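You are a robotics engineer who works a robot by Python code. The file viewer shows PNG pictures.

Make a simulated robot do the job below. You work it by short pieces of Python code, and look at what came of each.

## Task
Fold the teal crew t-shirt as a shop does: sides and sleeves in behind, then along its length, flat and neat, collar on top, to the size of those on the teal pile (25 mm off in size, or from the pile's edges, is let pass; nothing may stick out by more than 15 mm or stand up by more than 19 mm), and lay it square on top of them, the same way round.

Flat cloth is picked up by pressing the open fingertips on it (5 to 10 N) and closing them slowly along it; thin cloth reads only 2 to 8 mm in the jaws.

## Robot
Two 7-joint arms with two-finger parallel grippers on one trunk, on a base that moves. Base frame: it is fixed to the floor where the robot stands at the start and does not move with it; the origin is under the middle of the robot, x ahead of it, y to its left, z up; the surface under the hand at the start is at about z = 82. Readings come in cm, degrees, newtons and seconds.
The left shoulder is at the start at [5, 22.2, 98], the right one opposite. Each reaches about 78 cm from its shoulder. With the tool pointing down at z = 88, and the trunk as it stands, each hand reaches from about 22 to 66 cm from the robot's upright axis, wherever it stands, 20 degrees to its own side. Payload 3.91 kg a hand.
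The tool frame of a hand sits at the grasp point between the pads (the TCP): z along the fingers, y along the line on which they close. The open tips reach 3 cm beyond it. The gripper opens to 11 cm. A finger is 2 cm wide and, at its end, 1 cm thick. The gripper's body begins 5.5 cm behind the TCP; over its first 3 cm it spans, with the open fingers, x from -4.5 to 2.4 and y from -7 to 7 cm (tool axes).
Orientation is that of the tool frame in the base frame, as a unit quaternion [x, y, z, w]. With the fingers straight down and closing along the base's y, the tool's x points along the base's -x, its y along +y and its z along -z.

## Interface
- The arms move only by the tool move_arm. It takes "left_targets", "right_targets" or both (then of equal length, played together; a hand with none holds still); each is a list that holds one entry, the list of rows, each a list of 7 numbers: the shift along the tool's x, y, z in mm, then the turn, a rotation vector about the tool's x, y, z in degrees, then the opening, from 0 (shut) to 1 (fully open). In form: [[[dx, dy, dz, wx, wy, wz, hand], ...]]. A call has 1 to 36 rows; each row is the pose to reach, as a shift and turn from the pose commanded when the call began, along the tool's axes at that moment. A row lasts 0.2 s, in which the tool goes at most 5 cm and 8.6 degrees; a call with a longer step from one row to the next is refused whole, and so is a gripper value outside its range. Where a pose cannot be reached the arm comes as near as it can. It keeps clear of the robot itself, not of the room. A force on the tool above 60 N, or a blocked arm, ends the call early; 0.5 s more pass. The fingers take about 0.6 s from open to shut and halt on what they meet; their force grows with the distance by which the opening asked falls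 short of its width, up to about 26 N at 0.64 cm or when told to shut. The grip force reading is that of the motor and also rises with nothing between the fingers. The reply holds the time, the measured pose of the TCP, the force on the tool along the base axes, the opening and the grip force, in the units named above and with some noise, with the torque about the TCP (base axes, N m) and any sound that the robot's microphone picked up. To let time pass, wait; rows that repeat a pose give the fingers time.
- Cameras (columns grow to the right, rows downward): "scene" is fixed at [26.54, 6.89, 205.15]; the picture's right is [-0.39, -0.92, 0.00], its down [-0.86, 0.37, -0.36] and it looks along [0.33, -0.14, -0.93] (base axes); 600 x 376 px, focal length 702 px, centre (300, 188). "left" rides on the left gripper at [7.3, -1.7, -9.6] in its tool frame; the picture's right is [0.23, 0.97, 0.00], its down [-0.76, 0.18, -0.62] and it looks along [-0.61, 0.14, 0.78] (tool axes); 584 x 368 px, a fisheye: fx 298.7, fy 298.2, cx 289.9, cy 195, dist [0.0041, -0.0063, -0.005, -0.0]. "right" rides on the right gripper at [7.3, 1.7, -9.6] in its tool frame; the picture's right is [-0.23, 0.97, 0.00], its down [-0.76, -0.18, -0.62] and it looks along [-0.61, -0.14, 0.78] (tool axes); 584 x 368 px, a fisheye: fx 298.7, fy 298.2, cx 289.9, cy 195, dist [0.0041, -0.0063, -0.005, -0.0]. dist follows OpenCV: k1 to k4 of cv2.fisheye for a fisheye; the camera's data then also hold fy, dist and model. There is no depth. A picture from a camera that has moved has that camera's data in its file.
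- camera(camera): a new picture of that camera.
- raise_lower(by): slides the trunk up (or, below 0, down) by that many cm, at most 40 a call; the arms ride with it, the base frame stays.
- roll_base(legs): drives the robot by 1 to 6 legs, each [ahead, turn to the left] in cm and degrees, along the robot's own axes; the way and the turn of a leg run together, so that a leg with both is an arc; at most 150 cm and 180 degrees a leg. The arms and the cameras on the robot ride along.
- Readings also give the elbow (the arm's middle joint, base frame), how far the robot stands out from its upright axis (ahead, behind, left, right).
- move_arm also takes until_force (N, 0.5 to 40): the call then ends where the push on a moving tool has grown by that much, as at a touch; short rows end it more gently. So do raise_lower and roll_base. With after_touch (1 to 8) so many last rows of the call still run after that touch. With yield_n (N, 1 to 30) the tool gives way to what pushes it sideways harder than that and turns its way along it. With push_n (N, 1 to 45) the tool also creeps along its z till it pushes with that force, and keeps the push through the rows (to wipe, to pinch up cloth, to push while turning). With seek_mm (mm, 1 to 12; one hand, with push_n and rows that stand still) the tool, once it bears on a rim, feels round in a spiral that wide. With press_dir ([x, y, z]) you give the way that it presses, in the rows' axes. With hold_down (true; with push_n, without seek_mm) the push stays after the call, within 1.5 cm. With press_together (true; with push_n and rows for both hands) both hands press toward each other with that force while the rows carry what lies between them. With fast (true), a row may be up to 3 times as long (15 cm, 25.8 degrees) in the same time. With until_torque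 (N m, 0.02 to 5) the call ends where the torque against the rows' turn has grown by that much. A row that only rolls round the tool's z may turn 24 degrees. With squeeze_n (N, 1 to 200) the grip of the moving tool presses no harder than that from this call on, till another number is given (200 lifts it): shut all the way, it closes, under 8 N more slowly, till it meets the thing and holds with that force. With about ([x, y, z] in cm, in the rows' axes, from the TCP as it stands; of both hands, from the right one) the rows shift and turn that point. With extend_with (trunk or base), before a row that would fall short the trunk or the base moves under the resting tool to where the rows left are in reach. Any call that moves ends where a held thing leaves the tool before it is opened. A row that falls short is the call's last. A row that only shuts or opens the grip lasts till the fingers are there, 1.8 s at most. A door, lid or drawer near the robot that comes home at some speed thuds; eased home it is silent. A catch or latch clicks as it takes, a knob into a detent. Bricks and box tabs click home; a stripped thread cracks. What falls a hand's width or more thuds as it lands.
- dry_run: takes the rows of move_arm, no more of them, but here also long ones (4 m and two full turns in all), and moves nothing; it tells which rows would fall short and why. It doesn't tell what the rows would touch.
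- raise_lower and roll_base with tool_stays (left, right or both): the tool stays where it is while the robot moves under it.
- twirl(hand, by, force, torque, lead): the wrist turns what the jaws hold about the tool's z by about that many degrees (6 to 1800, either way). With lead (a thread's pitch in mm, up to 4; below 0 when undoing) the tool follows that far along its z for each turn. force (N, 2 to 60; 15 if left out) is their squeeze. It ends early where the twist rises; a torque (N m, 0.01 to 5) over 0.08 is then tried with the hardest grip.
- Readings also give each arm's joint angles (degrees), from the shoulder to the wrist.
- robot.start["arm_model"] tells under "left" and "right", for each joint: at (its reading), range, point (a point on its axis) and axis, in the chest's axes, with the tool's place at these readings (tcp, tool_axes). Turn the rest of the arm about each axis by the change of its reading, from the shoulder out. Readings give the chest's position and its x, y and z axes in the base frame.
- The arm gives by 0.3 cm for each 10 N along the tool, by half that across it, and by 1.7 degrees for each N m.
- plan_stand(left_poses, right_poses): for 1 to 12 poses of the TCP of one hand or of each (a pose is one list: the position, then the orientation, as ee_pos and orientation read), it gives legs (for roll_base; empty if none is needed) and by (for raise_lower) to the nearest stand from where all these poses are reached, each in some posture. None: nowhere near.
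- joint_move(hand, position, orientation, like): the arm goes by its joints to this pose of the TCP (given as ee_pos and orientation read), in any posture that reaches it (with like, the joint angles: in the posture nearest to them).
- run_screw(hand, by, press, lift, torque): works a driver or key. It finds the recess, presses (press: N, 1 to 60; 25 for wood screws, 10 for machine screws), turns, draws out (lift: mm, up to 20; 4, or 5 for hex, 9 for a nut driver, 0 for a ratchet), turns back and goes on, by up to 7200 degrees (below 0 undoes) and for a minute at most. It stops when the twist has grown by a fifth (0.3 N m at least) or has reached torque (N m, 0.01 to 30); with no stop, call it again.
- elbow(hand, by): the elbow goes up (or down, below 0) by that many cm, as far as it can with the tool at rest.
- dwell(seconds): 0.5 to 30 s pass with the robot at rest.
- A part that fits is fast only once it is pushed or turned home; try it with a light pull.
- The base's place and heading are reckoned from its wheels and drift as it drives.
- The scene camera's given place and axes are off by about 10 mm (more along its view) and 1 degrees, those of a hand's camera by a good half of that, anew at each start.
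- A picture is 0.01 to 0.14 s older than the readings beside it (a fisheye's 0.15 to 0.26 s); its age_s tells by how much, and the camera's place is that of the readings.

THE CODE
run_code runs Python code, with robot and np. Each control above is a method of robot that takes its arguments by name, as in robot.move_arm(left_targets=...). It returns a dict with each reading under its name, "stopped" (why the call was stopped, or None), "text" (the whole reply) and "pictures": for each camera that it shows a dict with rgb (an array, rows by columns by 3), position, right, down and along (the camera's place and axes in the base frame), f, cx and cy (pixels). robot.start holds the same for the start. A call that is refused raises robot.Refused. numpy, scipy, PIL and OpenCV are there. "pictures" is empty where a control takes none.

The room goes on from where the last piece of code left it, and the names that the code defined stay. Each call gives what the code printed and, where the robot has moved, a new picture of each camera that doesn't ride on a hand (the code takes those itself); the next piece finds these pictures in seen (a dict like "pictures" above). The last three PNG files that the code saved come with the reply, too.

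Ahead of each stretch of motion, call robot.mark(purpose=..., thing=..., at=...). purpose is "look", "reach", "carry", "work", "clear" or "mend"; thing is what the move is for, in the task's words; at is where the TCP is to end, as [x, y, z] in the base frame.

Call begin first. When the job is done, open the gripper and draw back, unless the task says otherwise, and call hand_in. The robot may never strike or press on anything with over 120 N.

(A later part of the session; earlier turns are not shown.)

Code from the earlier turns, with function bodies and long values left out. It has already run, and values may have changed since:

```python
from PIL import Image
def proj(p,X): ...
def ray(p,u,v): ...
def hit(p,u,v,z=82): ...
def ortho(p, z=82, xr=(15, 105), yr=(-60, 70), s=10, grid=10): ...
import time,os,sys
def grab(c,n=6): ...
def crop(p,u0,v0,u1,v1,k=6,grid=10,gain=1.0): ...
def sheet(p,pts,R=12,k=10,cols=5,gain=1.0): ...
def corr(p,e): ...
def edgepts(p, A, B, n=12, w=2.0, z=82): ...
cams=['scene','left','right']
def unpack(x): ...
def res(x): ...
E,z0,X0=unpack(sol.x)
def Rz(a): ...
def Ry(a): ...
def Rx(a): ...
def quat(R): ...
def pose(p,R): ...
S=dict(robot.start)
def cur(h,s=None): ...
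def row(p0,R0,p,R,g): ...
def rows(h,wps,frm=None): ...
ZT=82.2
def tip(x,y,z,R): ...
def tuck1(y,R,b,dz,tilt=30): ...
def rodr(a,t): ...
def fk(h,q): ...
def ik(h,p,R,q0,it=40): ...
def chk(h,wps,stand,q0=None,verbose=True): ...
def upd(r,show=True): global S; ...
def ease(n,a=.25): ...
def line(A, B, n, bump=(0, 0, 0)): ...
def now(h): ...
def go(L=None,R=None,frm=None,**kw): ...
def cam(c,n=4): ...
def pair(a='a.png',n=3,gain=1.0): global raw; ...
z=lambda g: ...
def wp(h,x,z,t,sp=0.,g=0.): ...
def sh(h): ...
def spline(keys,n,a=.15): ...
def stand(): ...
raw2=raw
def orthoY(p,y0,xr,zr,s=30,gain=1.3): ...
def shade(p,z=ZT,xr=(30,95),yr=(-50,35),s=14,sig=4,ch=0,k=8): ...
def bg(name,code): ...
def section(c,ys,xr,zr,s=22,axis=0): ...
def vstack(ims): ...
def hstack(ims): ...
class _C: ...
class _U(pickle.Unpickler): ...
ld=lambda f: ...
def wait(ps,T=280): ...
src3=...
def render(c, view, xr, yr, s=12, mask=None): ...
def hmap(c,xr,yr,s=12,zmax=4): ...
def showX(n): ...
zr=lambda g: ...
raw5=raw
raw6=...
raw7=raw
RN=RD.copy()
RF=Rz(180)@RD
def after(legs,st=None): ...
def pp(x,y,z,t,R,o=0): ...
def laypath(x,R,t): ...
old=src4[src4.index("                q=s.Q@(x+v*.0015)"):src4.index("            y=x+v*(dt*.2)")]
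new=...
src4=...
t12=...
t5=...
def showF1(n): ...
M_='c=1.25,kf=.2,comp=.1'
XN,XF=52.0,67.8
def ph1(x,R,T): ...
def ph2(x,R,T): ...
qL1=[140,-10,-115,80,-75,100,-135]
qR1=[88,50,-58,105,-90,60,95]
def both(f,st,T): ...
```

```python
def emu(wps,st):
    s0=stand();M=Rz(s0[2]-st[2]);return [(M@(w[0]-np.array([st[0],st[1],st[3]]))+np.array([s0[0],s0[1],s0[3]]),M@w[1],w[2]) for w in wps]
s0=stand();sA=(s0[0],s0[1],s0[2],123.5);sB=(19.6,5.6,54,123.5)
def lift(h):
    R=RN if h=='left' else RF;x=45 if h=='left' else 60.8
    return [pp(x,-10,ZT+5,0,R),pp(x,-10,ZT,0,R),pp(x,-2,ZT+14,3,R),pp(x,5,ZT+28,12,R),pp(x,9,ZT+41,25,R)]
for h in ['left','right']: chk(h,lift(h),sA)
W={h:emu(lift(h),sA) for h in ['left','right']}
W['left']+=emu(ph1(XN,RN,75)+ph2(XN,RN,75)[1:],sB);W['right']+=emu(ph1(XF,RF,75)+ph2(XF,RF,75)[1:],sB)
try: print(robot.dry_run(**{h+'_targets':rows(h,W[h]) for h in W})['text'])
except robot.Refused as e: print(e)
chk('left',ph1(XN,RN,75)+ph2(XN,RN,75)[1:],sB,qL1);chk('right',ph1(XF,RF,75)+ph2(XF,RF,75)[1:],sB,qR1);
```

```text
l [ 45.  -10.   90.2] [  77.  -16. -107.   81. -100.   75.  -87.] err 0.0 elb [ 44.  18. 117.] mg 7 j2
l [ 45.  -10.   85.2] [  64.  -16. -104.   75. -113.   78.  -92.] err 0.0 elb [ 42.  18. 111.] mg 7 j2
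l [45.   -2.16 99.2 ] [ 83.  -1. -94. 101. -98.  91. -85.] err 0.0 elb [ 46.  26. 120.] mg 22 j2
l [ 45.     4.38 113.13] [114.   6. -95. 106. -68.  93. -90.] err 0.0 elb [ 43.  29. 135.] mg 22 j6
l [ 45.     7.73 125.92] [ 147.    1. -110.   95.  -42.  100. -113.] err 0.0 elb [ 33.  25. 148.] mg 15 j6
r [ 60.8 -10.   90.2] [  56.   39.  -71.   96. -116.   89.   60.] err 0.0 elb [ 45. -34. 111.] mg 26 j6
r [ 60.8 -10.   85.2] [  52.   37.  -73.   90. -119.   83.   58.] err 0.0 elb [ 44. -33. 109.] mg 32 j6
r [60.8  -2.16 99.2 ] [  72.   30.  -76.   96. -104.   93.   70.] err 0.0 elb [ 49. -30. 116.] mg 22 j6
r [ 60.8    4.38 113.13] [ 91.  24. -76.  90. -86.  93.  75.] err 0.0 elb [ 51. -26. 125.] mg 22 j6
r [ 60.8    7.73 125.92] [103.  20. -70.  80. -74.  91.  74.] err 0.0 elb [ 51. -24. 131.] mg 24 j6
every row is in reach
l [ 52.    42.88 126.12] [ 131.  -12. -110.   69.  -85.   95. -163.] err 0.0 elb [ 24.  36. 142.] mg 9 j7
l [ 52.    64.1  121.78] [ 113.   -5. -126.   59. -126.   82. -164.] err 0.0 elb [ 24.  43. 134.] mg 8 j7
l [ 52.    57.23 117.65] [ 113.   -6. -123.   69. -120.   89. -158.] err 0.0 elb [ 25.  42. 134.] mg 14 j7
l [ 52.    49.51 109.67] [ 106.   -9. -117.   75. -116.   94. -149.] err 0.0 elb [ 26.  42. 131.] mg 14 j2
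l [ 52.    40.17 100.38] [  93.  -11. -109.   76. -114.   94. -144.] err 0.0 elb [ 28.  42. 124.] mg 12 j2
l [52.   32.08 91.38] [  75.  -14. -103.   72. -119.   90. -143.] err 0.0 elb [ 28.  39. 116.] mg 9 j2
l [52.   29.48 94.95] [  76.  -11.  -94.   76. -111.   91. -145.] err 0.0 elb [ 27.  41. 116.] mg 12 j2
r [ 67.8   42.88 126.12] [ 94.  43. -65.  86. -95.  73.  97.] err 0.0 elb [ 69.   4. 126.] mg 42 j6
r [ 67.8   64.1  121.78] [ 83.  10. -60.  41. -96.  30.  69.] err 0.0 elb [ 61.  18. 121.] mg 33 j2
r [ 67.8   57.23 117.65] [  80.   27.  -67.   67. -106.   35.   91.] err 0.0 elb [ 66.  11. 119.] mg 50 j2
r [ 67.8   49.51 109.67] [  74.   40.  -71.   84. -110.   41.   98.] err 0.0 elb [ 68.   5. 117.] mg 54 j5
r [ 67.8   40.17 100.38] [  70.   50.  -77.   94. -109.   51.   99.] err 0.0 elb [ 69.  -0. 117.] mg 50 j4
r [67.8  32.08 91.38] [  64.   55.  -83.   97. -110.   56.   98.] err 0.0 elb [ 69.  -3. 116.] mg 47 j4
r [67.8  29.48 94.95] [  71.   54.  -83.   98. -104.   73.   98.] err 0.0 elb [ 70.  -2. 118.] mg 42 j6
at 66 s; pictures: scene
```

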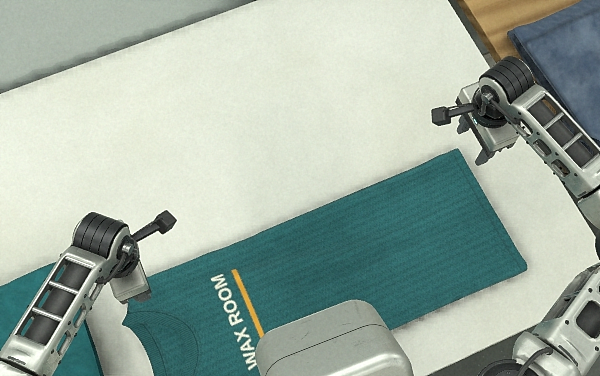

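```python
robot.mark(purpose='reach',thing='teal t-shirt, middle of its length',at=[45,-10,85.4])
upd(robot.raise_lower(by=9.6,tool_stays='both'))
def hv(x,z,R,g=.5,y=-10.): return (tip(x,y,ZT+z,R),R,g)
Lw=line(now('left'),hv(45,6,RN),16);Rw=line(now('right'),hv(60.8,6,RF),16)
r=robot.dry_run(left_targets=rows('left',Lw),right_targets=rows('right',Rw));print(r['text'])
if 'every row' in r['text']:
    go(Lw,Rw)
    pair();raw9=raw
    hstack([ortho(corr(raw['left'],E['left']),z=ZT+.6,xr=(30,72),yr=(-48,30),s=9,grid=5),ortho(corr(raw['right'],E['right']),z=ZT+.6,xr=(30,72),yr=(-48,30),s=9,grid=5)]).save('b.png')
```

```text
t 68.0 stopped None base [13.9, 1.45, 7.9] chest [14.24, 1.56, 123.27]
  left [62.97, 19.84, 96.41] z-axis [-0. -0. -1.] F [-0.3, 0.1, 0.8] w 5.61 gf 0.0 q [97.6, 21.9, -117.6, 79.1, -77.3, 67.2, -45.3]
  right [62.09, -41.41, 96.38] z-axis [ 0.  0. -1.] F [-0.3, -0.3, 0.8] w 5.55 gf 0.0 q [62.0, 76.8, -70.5, 84.7, -95.4, 81.4, -74.9]
every row is in reach
t 71.6 stopped None base [13.9, 1.45, 7.9] chest [14.24, 1.57, 123.49]
  left [45.09, -10.08, 91.21] z-axis [ 0.  0. -1.] F [-0.7, 1.1, -0.5] w 5.61 gf 0.1 q [85.5, -18.8, -112.1, 81.8, -91.5, 69.2, -86.1]
  right [60.88, -9.93, 91.15] z-axis [ 0.   -0.01 -1.  ] F [-0.2, 0.0, 1.0] w 5.55 gf 0.0 q [58.2, 39.4, -72.0, 96.4, -114.5, 89.7, 61.4]
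   ["left joints allow a turn about the tool's z of: [80.0, -260.0]", "right joints allow a turn about the tool's z of: [130.0, -230.0]"]
at 72 s; pictures: scene, a.png, b.png
```

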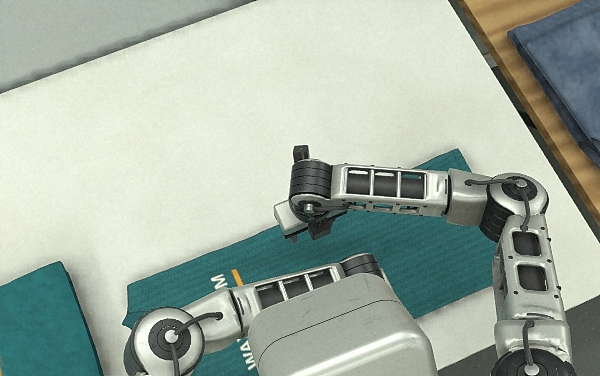

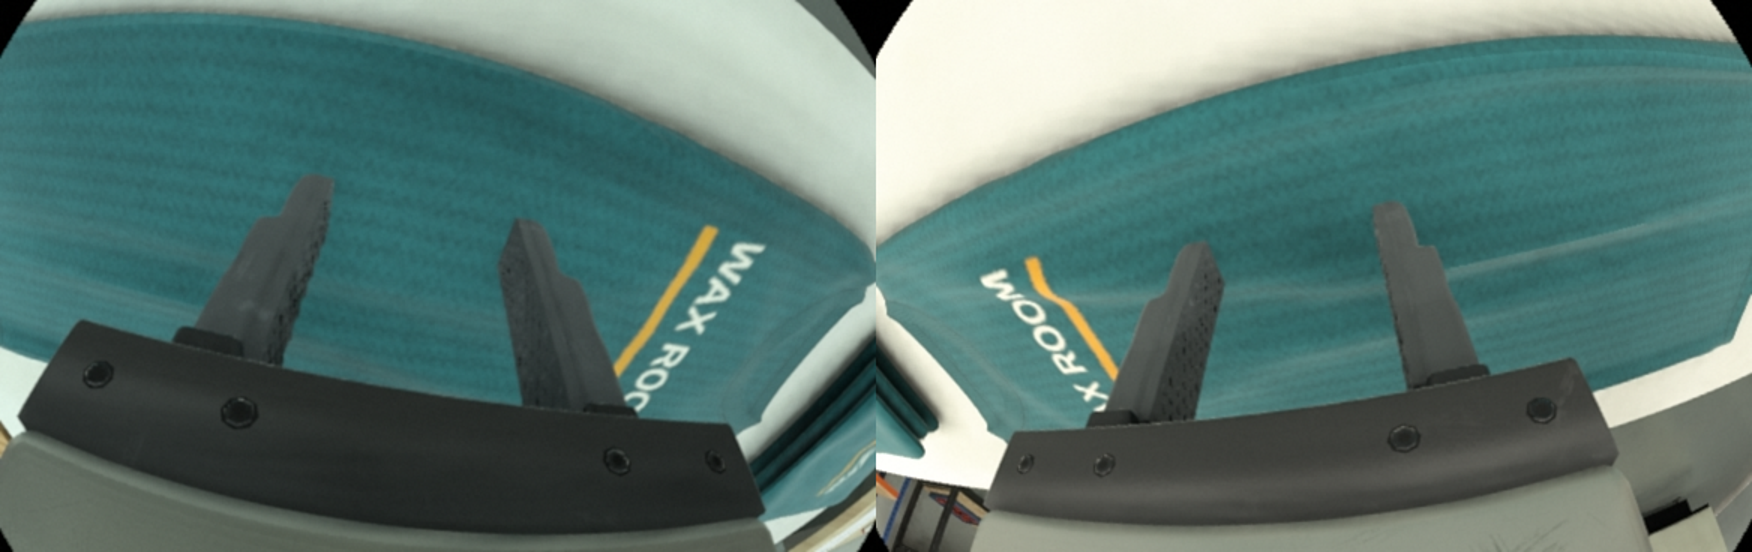

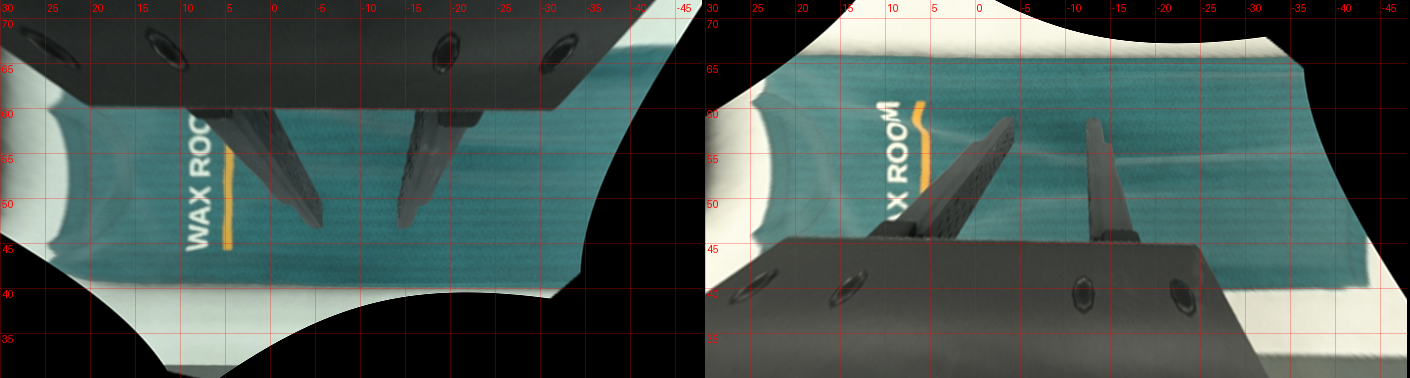

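```python
go(line(now('left'),hv(45.3,1.4,RN,.55),5),line(now('right'),hv(60.6,1.4,RF,.55),5))
rw=[zr(.55)]*6+[zr(g) for g in [.49,.43,.37,.31,.25,.19,.13,0]]+[zr(0)]*3
upd(robot.move_arm(left_targets=[rw],right_targets=[rw],push_n=8))
pair();raw10=raw
```

```text
t 73.1 stopped None base [13.9, 1.45, 7.9] chest [14.23, 1.56, 123.33]
  left [45.23, -9.97, 86.62] z-axis [ 0.  0. -1.] F [-0.5, 0.5, 1.6] w 5.92 gf 0.0 q [77.8, -19.0, -114.4, 77.0, -97.4, 68.0, -87.7]
  right [60.59, -10.05, 86.65] z-axis [-0.  0. -1.] F [0.4, 0.6, 1.1] w 6.14 gf 0.1 q [54.3, 38.5, -73.8, 92.6, -117.3, 84.1, 59.6]
   ["left joints allow a turn about the tool's z of: [80.0, -280.0]", "right joints allow a turn about the tool's z of: [140.0, -230.0]"]
t 87.5 stopped None base [13.9, 1.45, 7.9] chest [14.15, 1.6, 123.34]
  left [45.24, -9.94, 85.42] z-axis [-0. -0. -1.] F [-1.1, 2.6, 8.1] w 0.81 gf 13.5 q [76.2, -19.3, -115.5, 75.4, -98.1, 66.8, -88.8]
  right [60.63, -9.99, 85.46] z-axis [ 0.  0. -1.] F [-1.3, 0.7, 8.2] w 0.81 gf 13.7 q [53.4, 37.8, -74.3, 90.9, -118.5, 82.5, 58.7]
   ["left joints allow a turn about the tool's z of: [80.0, -280.0]", "right joints allow a turn about the tool's z of: [140.0, -230.0]"]
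at 88 s; pictures: scene, a.png
```

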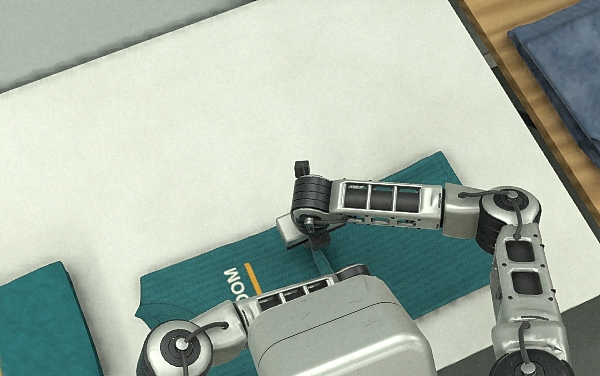

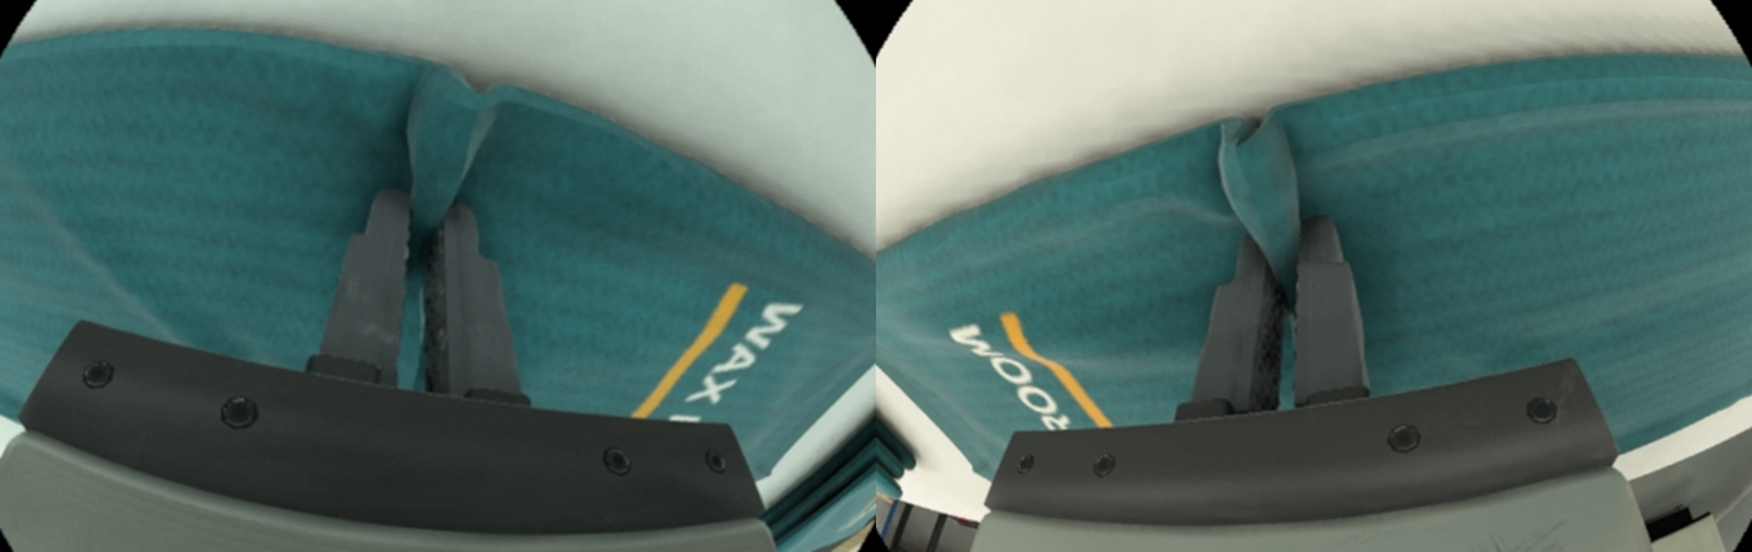

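```python
robot.mark(purpose='work',thing='teal t-shirt, folded along its length',at=[45,8,126])
kl=[(-10,0,0,0),(-8,4,0,.2),(-2,14,3,.25),(5,28,11,.25),(9,41,20,.25)]
path=spline(kl,22,.2)
Lw=[pp(45.3-s,y,ZT+.2+z,t,RN) for y,z,t,s in path];Rw=[pp(60.6+s,y,ZT+.2+z,t,RF) for y,z,t,s in path]
r=robot.dry_run(left_targets=rows('left',Lw),right_targets=rows('right',Rw));print(r['text'])
if 'every row' in r['text']:
    go(Lw,Rw)
    time.sleep(1.0)
    pair();raw11=raw
    im=Image.fromarray(raw['scene']['rgb']);im.resize((1200,752),Image.BICUBIC).save('b.png')
```

```text
every row is in reach
t 92.3 stopped None base [13.9, 1.45, 7.9] chest [14.25, 1.56, 123.53]
  left [45.09, 7.82, 126.0] z-axis [ 0.    0.34 -0.94] F [0.5, -0.5, -2.3] w 0.78 gf 12.2 q [137.3, 7.0, -99.2, 96.1, -48.9, 103.8, -105.5]
  right [60.99, 7.79, 125.84] z-axis [-0.    0.34 -0.94] F [-3.0, 0.9, 1.7] w 0.81 gf 13.1 q [99.9, 15.3, -64.3, 76.4, -80.4, 100.4, 74.4]
   ["left joints allow a turn about the tool's z of: [70.0, -100.0]", "right joints allow a turn about the tool's z of: [100.0, -240.0]"]
at 93 s; pictures: scene, a.png, b.png
```

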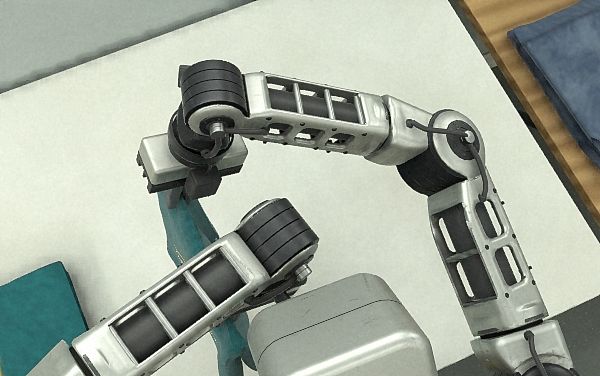

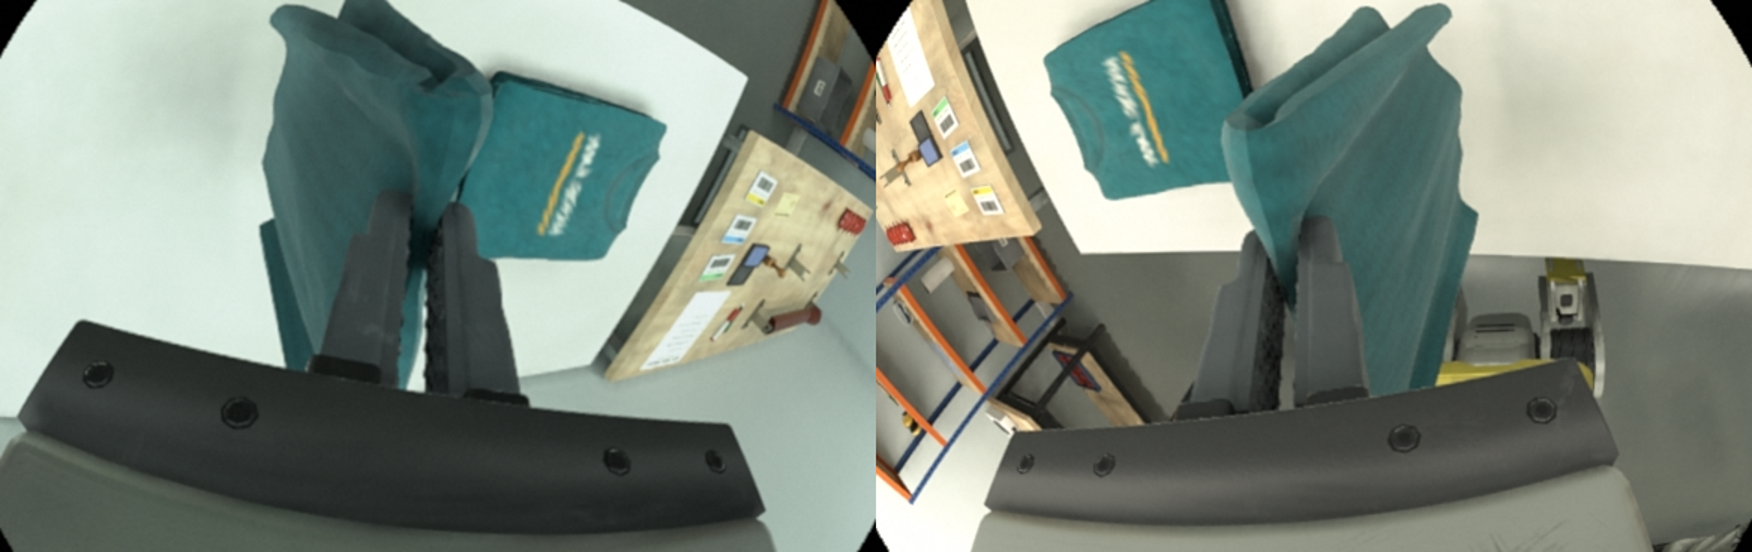

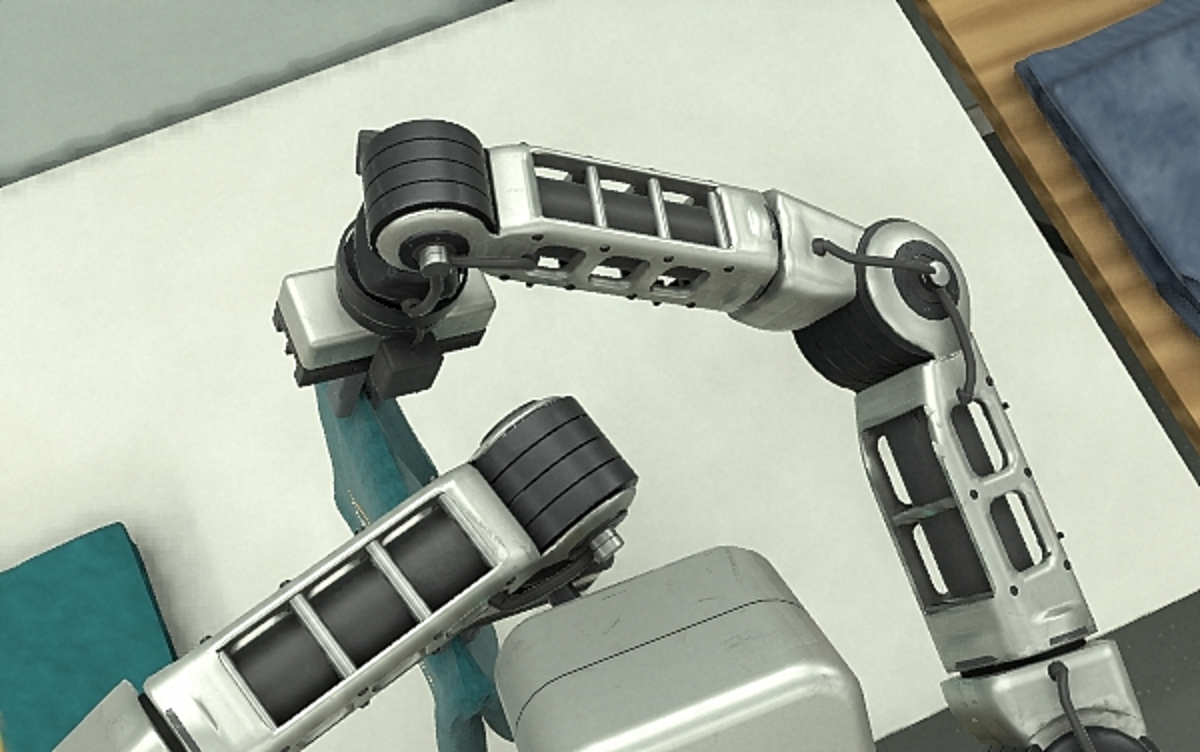

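```python
raw11={c:grab(c,6) for c in cams}
def gam(p,g=.65):
    q=dict(p);q['rgb']=(255*(p['rgb']/255.)**g).astype(np.uint8);return q
hstack([crop(gam(raw11['left']),150,0,350,270,k=4),crop(gam(raw11['right']),210,0,420,270,k=4)]).save('a.png')
ortho(corr(raw11['left'],E['left']),z=86.8,xr=(38,82),yr=(22,75),s=18,grid=5).save('b.png')
ortho(corr(raw11['right'],E['right']),z=86.8,xr=(38,82),yr=(22,75),s=18,grid=5).save('c.png')
```

```text
at 93 s; pictures: a.png, b.png, c.png
```

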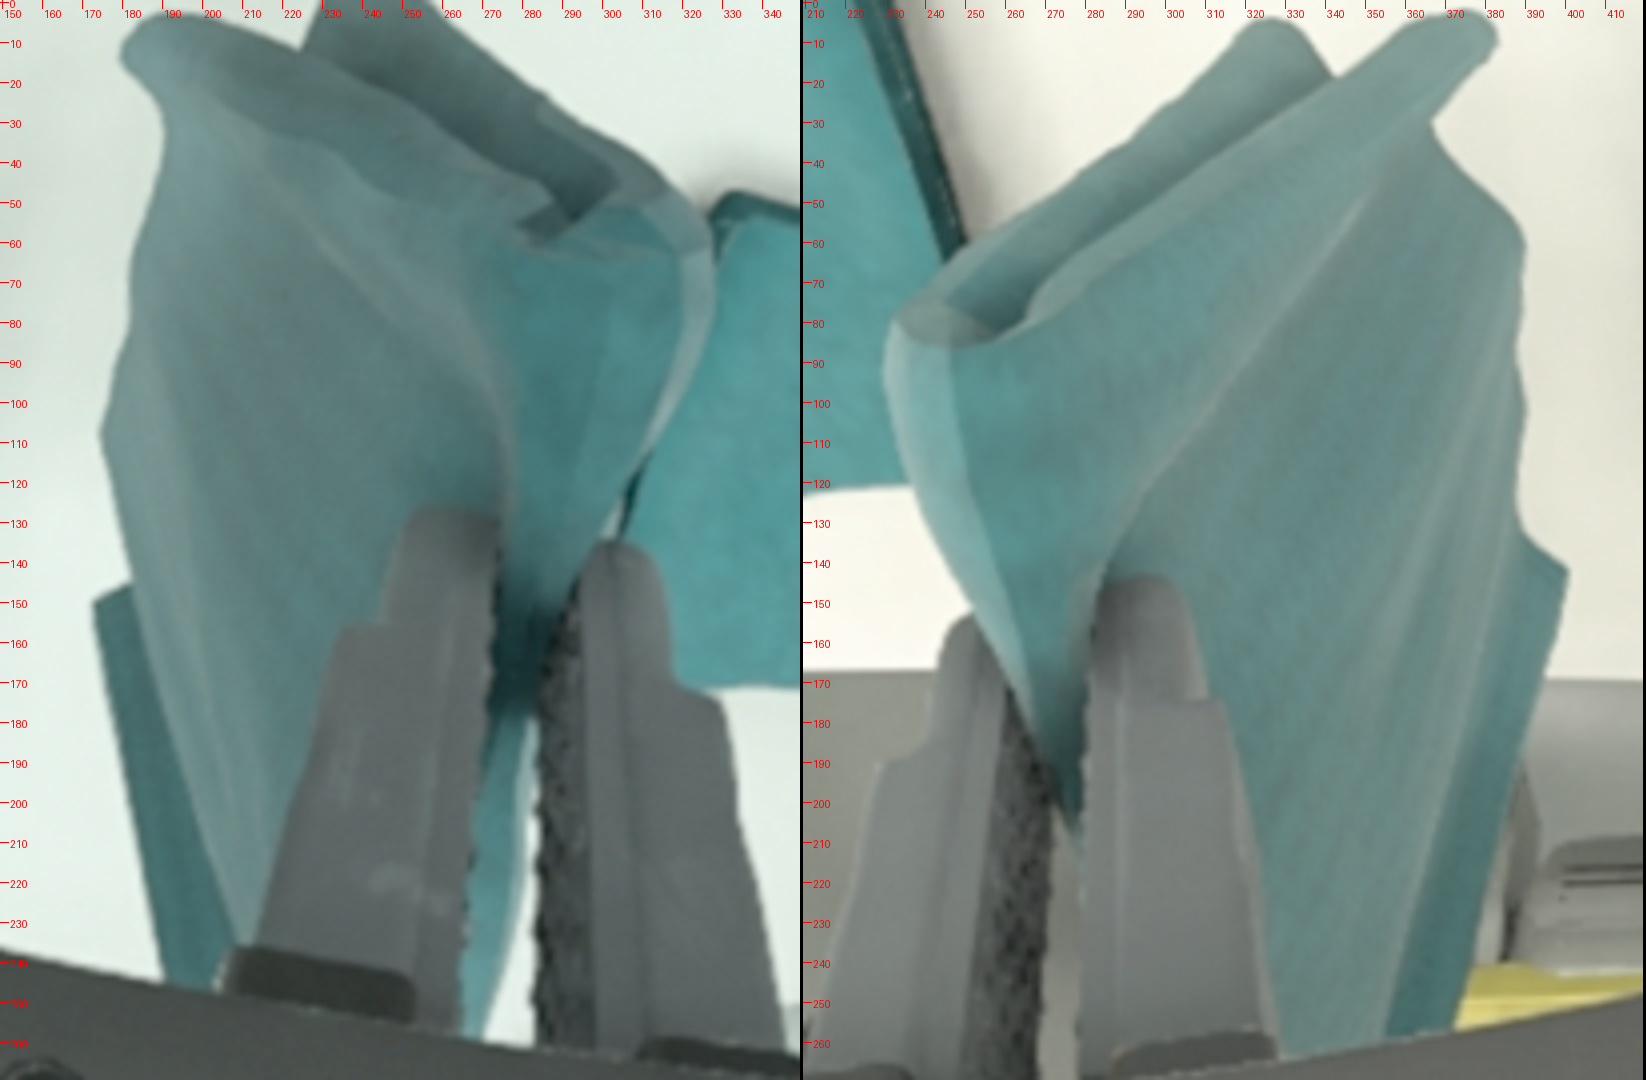

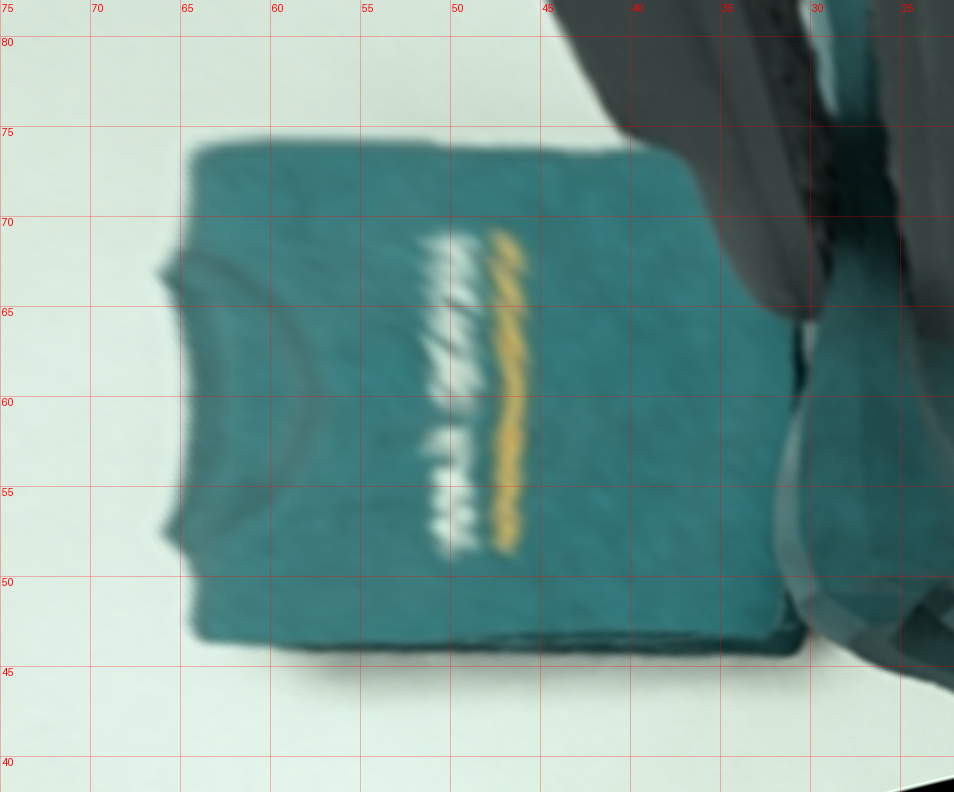

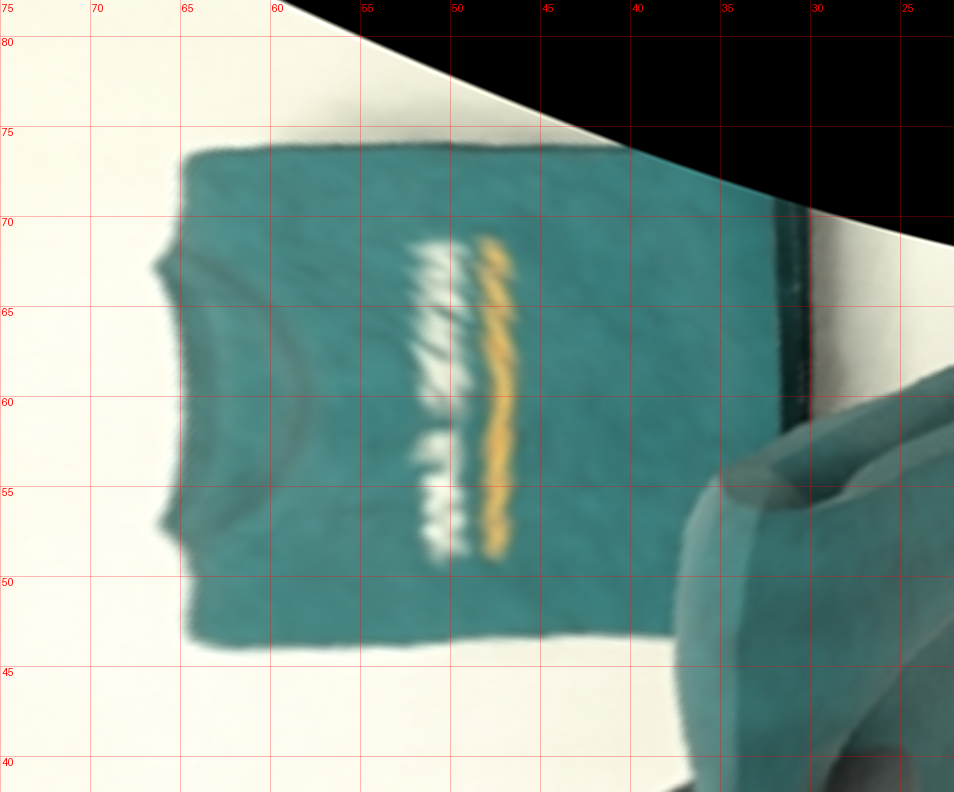

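```python
hstack([crop(gam(raw5['left']),370,0,584,200,k=4),ortho(gam(corr(raw5['left'],E['left'])),z=30,xr=(-25,55),yr=(-30,50),s=10,grid=10)]).save('a.png')
XN,XF=52.2,68.0
def ph1(x,R,T): return [pp(x,50,123,T*.7,R),pp(x,67,121,T,R),pp(x,60,116.5,T*.9,R),pp(x,52,108,T*.75,R)]
c0=(14.24,1.56,7.9)
for legs in [[[6.3,46]],[[6.4,49]],[[0,44],[8.3,0]],[[0,30],[7.6,16]],[[0,46],[6,0]],[[0,50],[7,0]]]:
    st=tuple(after(legs,c0))+(123.5,);print(legs,np.array(st),'ph1',[both(ph1,st,T) for T in (70,80)],'ph2',both(ph2,st,75))
```

```text
[[6.3, 46]] [ 19.5   4.7  53.9 123.5] ph1 [[2.8, 24.5], [9.2, 31.1]] ph2 [9.5, 40.8]
[[6.4, 49]] [ 19.5   4.9  56.9 123.5] ph1 [[0.3, 35.4], [7.2, 39.0]] ph2 [5.9, 41.3]
[[0, 44], [8.3, 0]] [ 19.4   8.1  51.9 123.5] ph1 [[8.2, 34.3], [11.5, 37.5]] ph2 [7.9, 41.1]
[[0, 30], [7.6, 16]] [ 19.5   7.   53.9 123.5] ph1 [[5.7, 35.4], [10.6, 38.7]] ph2 [7.1, 41.2]
[[0, 46], [6, 0]] [ 17.8   6.4  53.9 123.5] ph1 [[1.7, 30.9], [8.0, 35.3]] ph2 [4.8, 41.2]
[[0, 50], [7, 0]] [ 18.    7.5  57.9 123.5] ph1 [[0.0, 44.6], [3.1, 47.5]] ph2 [-0.6, 42.1]
at 93 s; pictures: a.png
```

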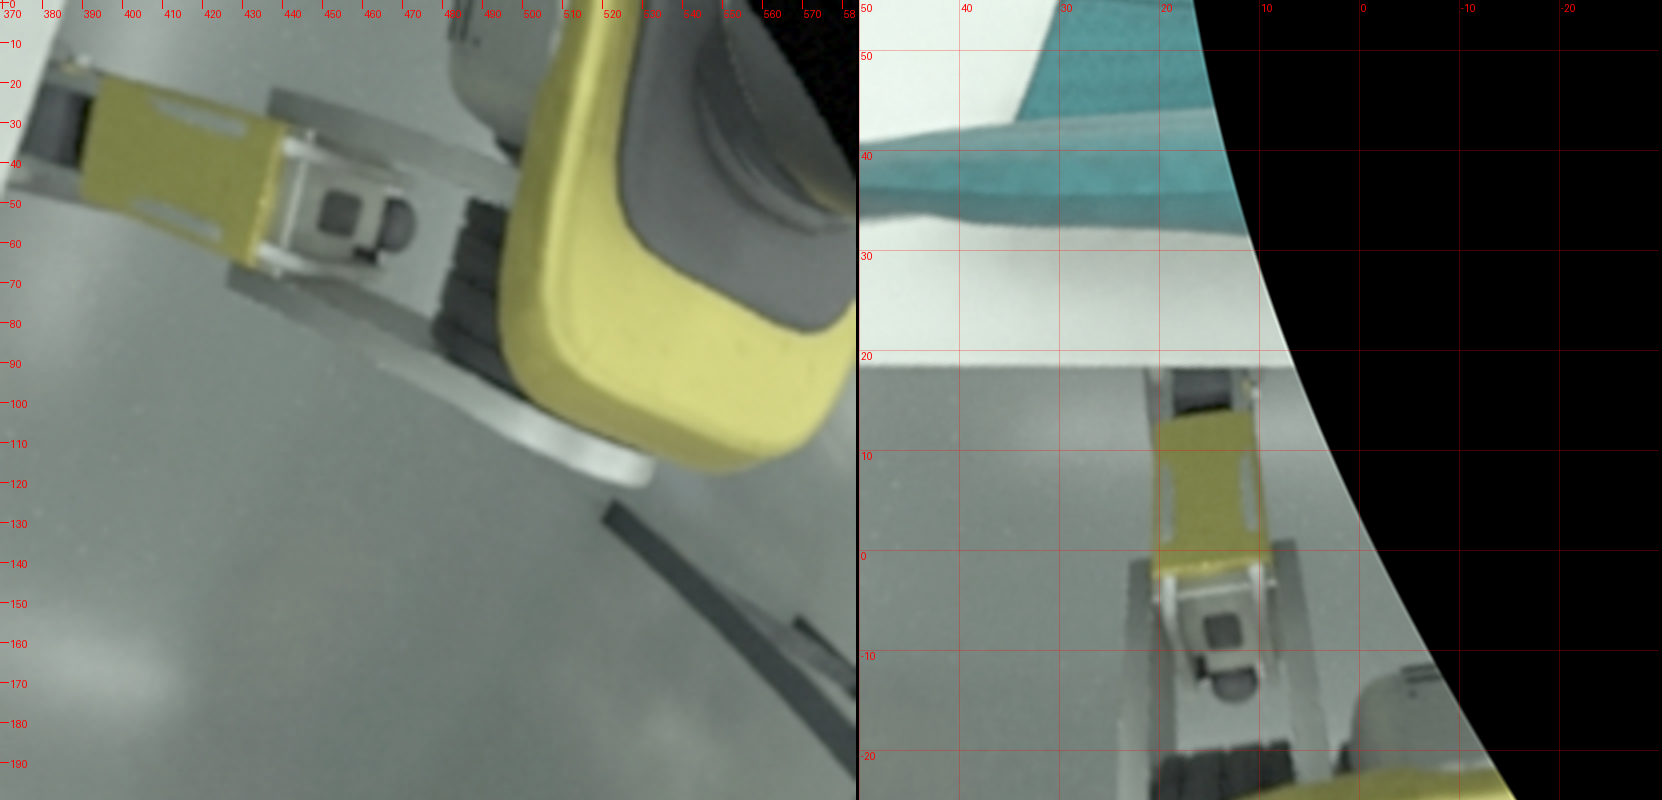

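```python
hstack([crop(gam(raw2['left']),440,20,584,180,k=5),crop(gam(raw11['right']),350,150,520,290,k=5)]).save('a.png')
hstack([crop(gam(raw6['left']),490,0,584,180,k=5),crop(gam(raw7['left']),490,30,584,210,k=5),crop(gam(raw5['right']),0,230,110,368,k=5)]).save('b.png')
for n,p in [('2L',raw2['left']),('5L',raw5['left']),('6L',raw6['left']),('7L',raw7['left']),('11R',raw11['right'])]: print(n,p['position'])
print(S['stands out'],S['trunk travel left (down, up)'])
```

```text
2L [ 44.92  12.54 103.8 ]
5L [ 40.57  12.64 119.3 ]
6L [ 65.26  12.58 101.34]
7L [70.36 12.54 94.44]
11R [ 68.27   2.84 134.21]
[56.0, 29.0, 29.0, 36.0] [-47.6, 0.7]
at 93 s; pictures: a.png, b.png
```

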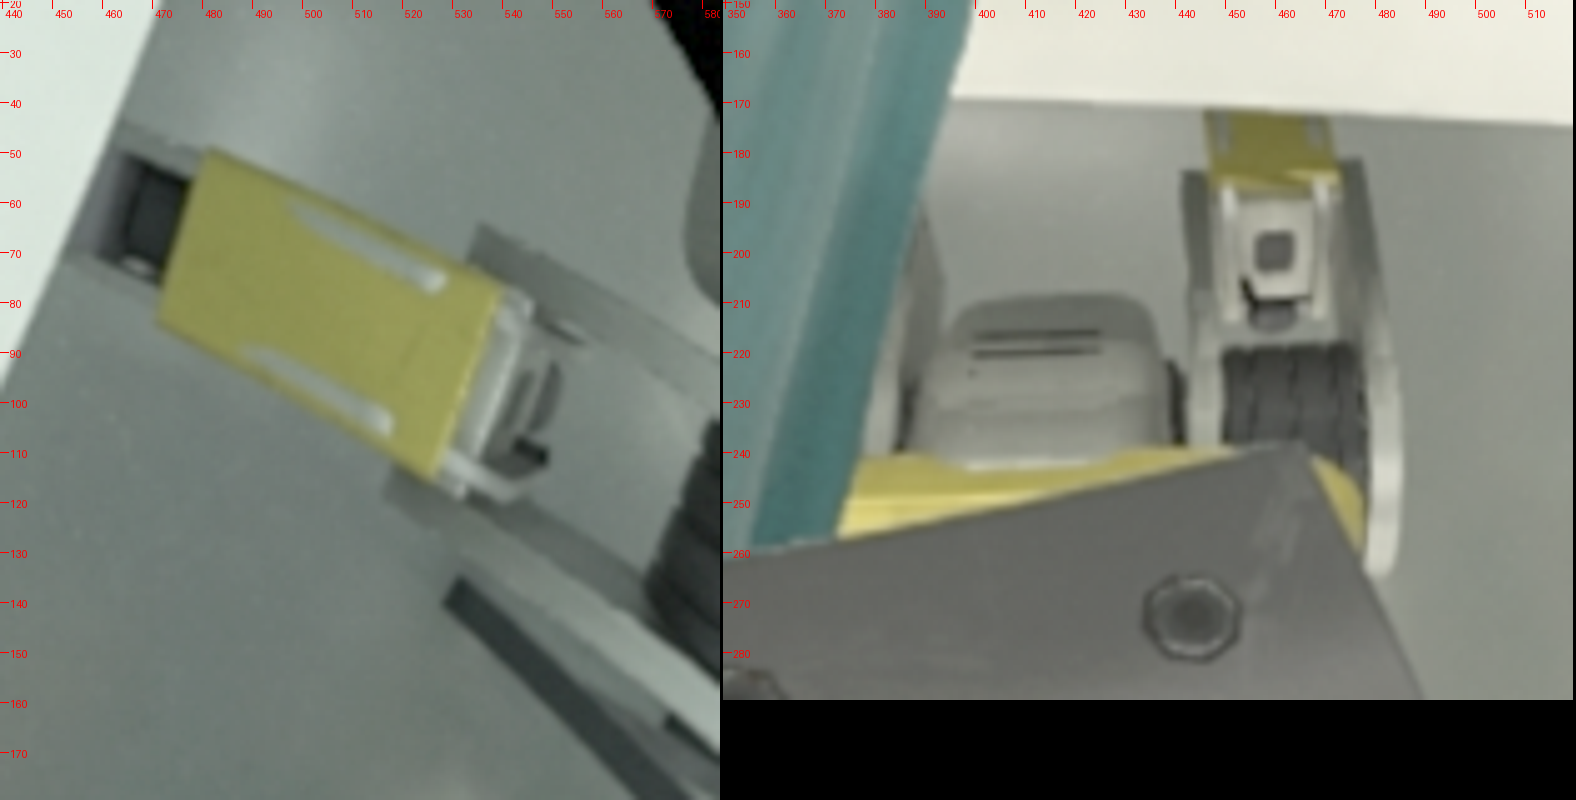

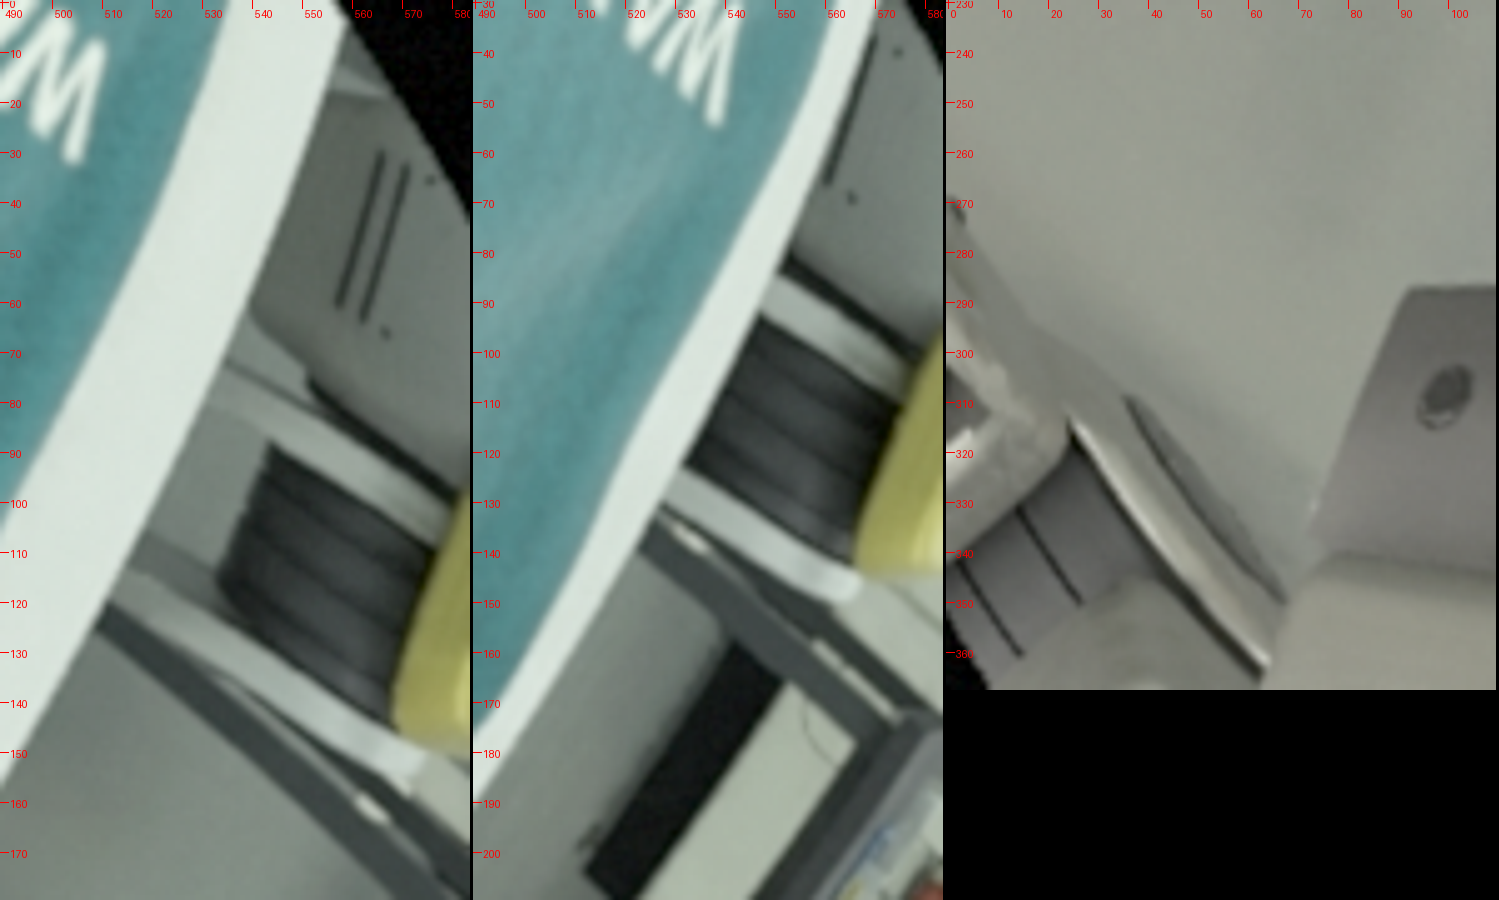

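```python
V={'2L':(corr(raw2['left'],E['left']),(4.9,.3,7.9,113.8)),'5L':(corr(raw5['left'],E['left']),(14.23,1.57,7.9,113.8)),'6L':(corr(raw6['left'],E['left']),(14.23,1.57,7.9,113.7)),'7L':(corr(raw7['left'],E['left']),(14.23,1.57,7.9,113.7)),'11R':(corr(raw11['right'],E['right']),(14.25,1.56,7.9,123.5))}
def rr(n,uv):
    p,st=V[n];M=Rz(-st[2]);return M@(p['position']-np.array([st[0],st[1],st[3]])),M@ray(p,*uv)
def tri_(rs):
    A=sum(np.eye(3)-np.outer(d,d) for o,d in rs);b=sum((np.eye(3)-np.outer(d,d))@o for o,d in rs);X=np.linalg.solve(A,b)
    return X,max(np.linalg.norm(np.cross(X-o,d)) for o,d in rs)
for nm,ob in {'dot':{'6L':(566.5,66),'7L':(565.5,69),'11R':(399.5,224)},'dot2':{'6L':(566.5,66),'7L':(565.5,69),'5L':(488,10)},
 'plate1':{'2L':(481.5,48.5),'5L':(395,17)},'plate2':{'2L':(470.5,84),'5L':(389.5,48.5)},'plate3':{'2L':(526,115.5),'5L':(433,66)},'plate4':{'2L':(539,77),'5L':(441,31)},
 'thighend_out':{'2L':(516,118),'5L':(426.5,70)},'thighend_in':{'2L':(535,64.5),'5L':(437,22)},'hipout':{'6L':(573,153),'7L':(566,147),'5L':(531,116)},'yellowcorner':{'6L':(568,146),'7L':(565.5,142),'5L':(497,96)}}.items():
    print(nm,*tri_([rr(k,v) for k,v in ob.items()]))
for uv in [(485,245),(481,263),(478,182),(482,212),(477,257)]:
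    o,d=rr('11R',uv);print(uv,[o+d*(y-o[1])/d[1] for y in (-18,-20,-22)])
```

```text
dot [  9.15   2.78 -32.71] 0.7829096271114838
dot2 [  1.88   2.86 -35.19] 0.022381367463032154
plate1 [ 10.     8.46 -54.08] 0.021835069167401272
plate2 [  9.75  15.15 -54.55] 0.014098516388093485
plate3 [  4.15  15.21 -44.71] 0.026352387515381444
plate4 [  4.07   8.62 -45.01] 0.017342594738438674
thighend_out [  4.46  16.54 -46.33] 0.0573810263072646
thighend_in [  4.66   7.17 -46.15] 0.055627875527756006
hipout [ -9.09  16.38 -31.11] 0.5150240086980975
yellowcorner [ -0.03  14.35 -29.94] 0.24073437113213852
(485, 245) [array([ -6.96, -18.  , -40.04]), array([-17.51, -20.  , -48.86]), array([-28.07, -22.  , -57.67])]
(481, 263) [array([-16.51, -18.  , -41.58]), array([-28.71, -20.  , -50.66]), array([-40.91, -22.  , -59.74])]
(478, 182) [array([ -1.07, -18.  , -58.01]), array([-10.61, -20.  , -69.93]), array([-20.14, -22.  , -81.85])]
(482, 212) [array([ -4.04, -18.  , -48.97]), array([-14.09, -20.  , -59.33]), array([-24.14, -22.  , -69.69])]
(477, 257) [array([-23.45, -18.  , -49.15]), array([-36.85, -20.  , -59.53]), array([-50.26, -22.  , -69.92])]
at 93 s; pictures: none, as the robot has not moved
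```

```python
def bxmax(hd,m=2.5): a=np.radians(hd);return min(20,30.7-m-3*np.cos(a)-16.6*abs(np.sin(a)))
for by in [8,13,18,23,28,33]:
  for hd in [8,16,24,32,40,48,56]:
    st=(round(bxmax(hd),1),by,hd,123.5);a=[both(ph1,st,T) for T in (65,80)];b=both(ph2,st,72)
    if max(min(a[0]),min(a[1]))>0: print(st,'ph1',a,'ph2',b)
```

```text
(np.float64(15.2), 13, 40, 123.5) ph1 [[12.1, -69.2], [12.1, 20.7]] ph2 [8.4, 41.3]
(np.float64(13.9), 13, 48, 123.5) ph1 [[3.6, 32.4], [1.8, 38.0]] ph2 [-2.9, 41.6]
(np.float64(18.7), 18, 24, 123.5) ph1 [[11.8, -65.3], [6.0, 5.7]] ph2 [16.2, 36.8]
(np.float64(16.9), 18, 32, 123.5) ph1 [[16.4, 15.6], [10.7, 21.4]] ph2 [11.5, 41.5]
(np.float64(15.2), 18, 40, 123.5) ph1 [[10.7, 31.7], [6.1, 35.8]] ph2 [1.3, 41.2]
(20, 23, 16, 123.5) ph1 [[7.0, 0.9], [0.0, 7.8]] ph2 [15.1, 34.8]
(np.float64(18.7), 23, 24, 123.5) ph1 [[11.5, 17.0], [4.6, 21.0]] ph2 [12.7, 41.3]
(np.float64(16.9), 23, 32, 123.5) ph1 [[13.4, 30.2], [7.8, 33.7]] ph2 [3.7, 40.9]
(np.float64(15.2), 23, 40, 123.5) ph1 [[4.6, 42.4], [-0.3, 47.1]] ph2 [-5.2, 41.7]
(20, 28, 8, 123.5) ph1 [[4.5, 1.3], [-0.1, 6.6]] ph2 [15.0, 32.1]
(20, 28, 16, 123.5) ph1 [[7.8, 16.5], [0.8, 19.9]] ph2 [12.3, 41.0]
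(np.float64(18.7), 28, 24, 123.5) ph1 [[11.7, 28.6], [6.6, 31.7]] ph2 [4.4, 40.6]
(np.float64(16.9), 28, 32, 123.5) ph1 [[6.9, 41.2], [0.1, 44.3]] ph2 [-3.4, 39.9]
(20, 33, 8, 123.5) ph1 [[7.0, 14.7], [0.0, 17.8]] ph2 [11.3, 40.6]
(20, 33, 16, 123.5) ph1 [[10.1, 26.8], [5.3, 29.6]] ph2 [3.8, 40.2]
(np.float64(18.7), 33, 24, 123.5) ph1 [[7.3, 38.9], [0.0, 41.8]] ph2 [-2.9, 38.8]
at 93 s; pictures: none, as the robot has not moved
```

```python
pl,pr=corr(raw11['left'],E['left']),corr(raw11['right'],E['right'])
for nm,p,uv,z in [('hem far',pr,(378,5),92),('sh far',pr,(325,6),92.5),('hem near',pl,(185,8),92),('sh near',pl,(242,-2),92.5),('hem near in R',pr,(401,142),92),('hem far in L',pl,(172,150),92),('top far',pr,(240,80),124),('top near',pl,(310,58),124)]:
    print(nm,hit(p,*uv,z))
ortho(pr,z=0,xr=(-90,70),yr=(-60,200),s=4,grid=20).save('a.png')
legs=[[-12,0],[0,69],[25.5,-46]]
x,y,h=c0;worst=0
for a,t in legs:
    for i in range(50):
        h+=t/100;x+=a/50*np.cos(np.radians(h));y+=a/50*np.sin(np.radians(h));h+=t/100
        worst=max(worst,x+3*np.cos(np.radians(h))+16.6*np.sin(np.radians(h)))
print(x,y,h,'hip max x',worst)
for st in [(x,y,h,123.5),(x-1.5,y,h,123.5),(x,y+2,h+2,123.5),(x,y-2,h-2,123.5)]: print(np.array(st),[both(ph1,st,T) for T in (60,70,80)],both(ph2,st,70))
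```

```text
hem far [65.3  6.1 92. ]
sh far [66.09 13.2  92.5 ]
hem near [42.18  4.78 92.  ]
sh near [39.93 12.05 92.5 ]
hem near in R [43.62  4.77 92.  ]
hem far in L [64.69  4.67 92.  ]
top far [ 65.78   9.44 124.  ]
top near [ 40.26   8.16 124.  ]
16.978274657857963 19.965707522804475 30.89999999999999 hip max x 28.077254159194517
[ 16.98  19.97  30.9  123.5 ] [[17.2, 16.6], [13.8, 22.4], [9.6, 24.4]] [9.7, 41.2]
[ 15.48  19.97  30.9  123.5 ] [[17.6, 12.4], [14.1, 20.5], [10.3, 22.8]] [8.4, 41.2]
[ 16.98  21.97  32.9  123.5 ] [[15.8, 26.9], [12.3, 31.2], [8.6, 33.1]] [4.6, 41.0]
[ 16.98  17.97  28.9  123.5 ] [[16.6, -65.5], [13.2, 10.5], [9.4, 14.8]] [14.5, 41.0]
at 93 s; pictures: a.png
```

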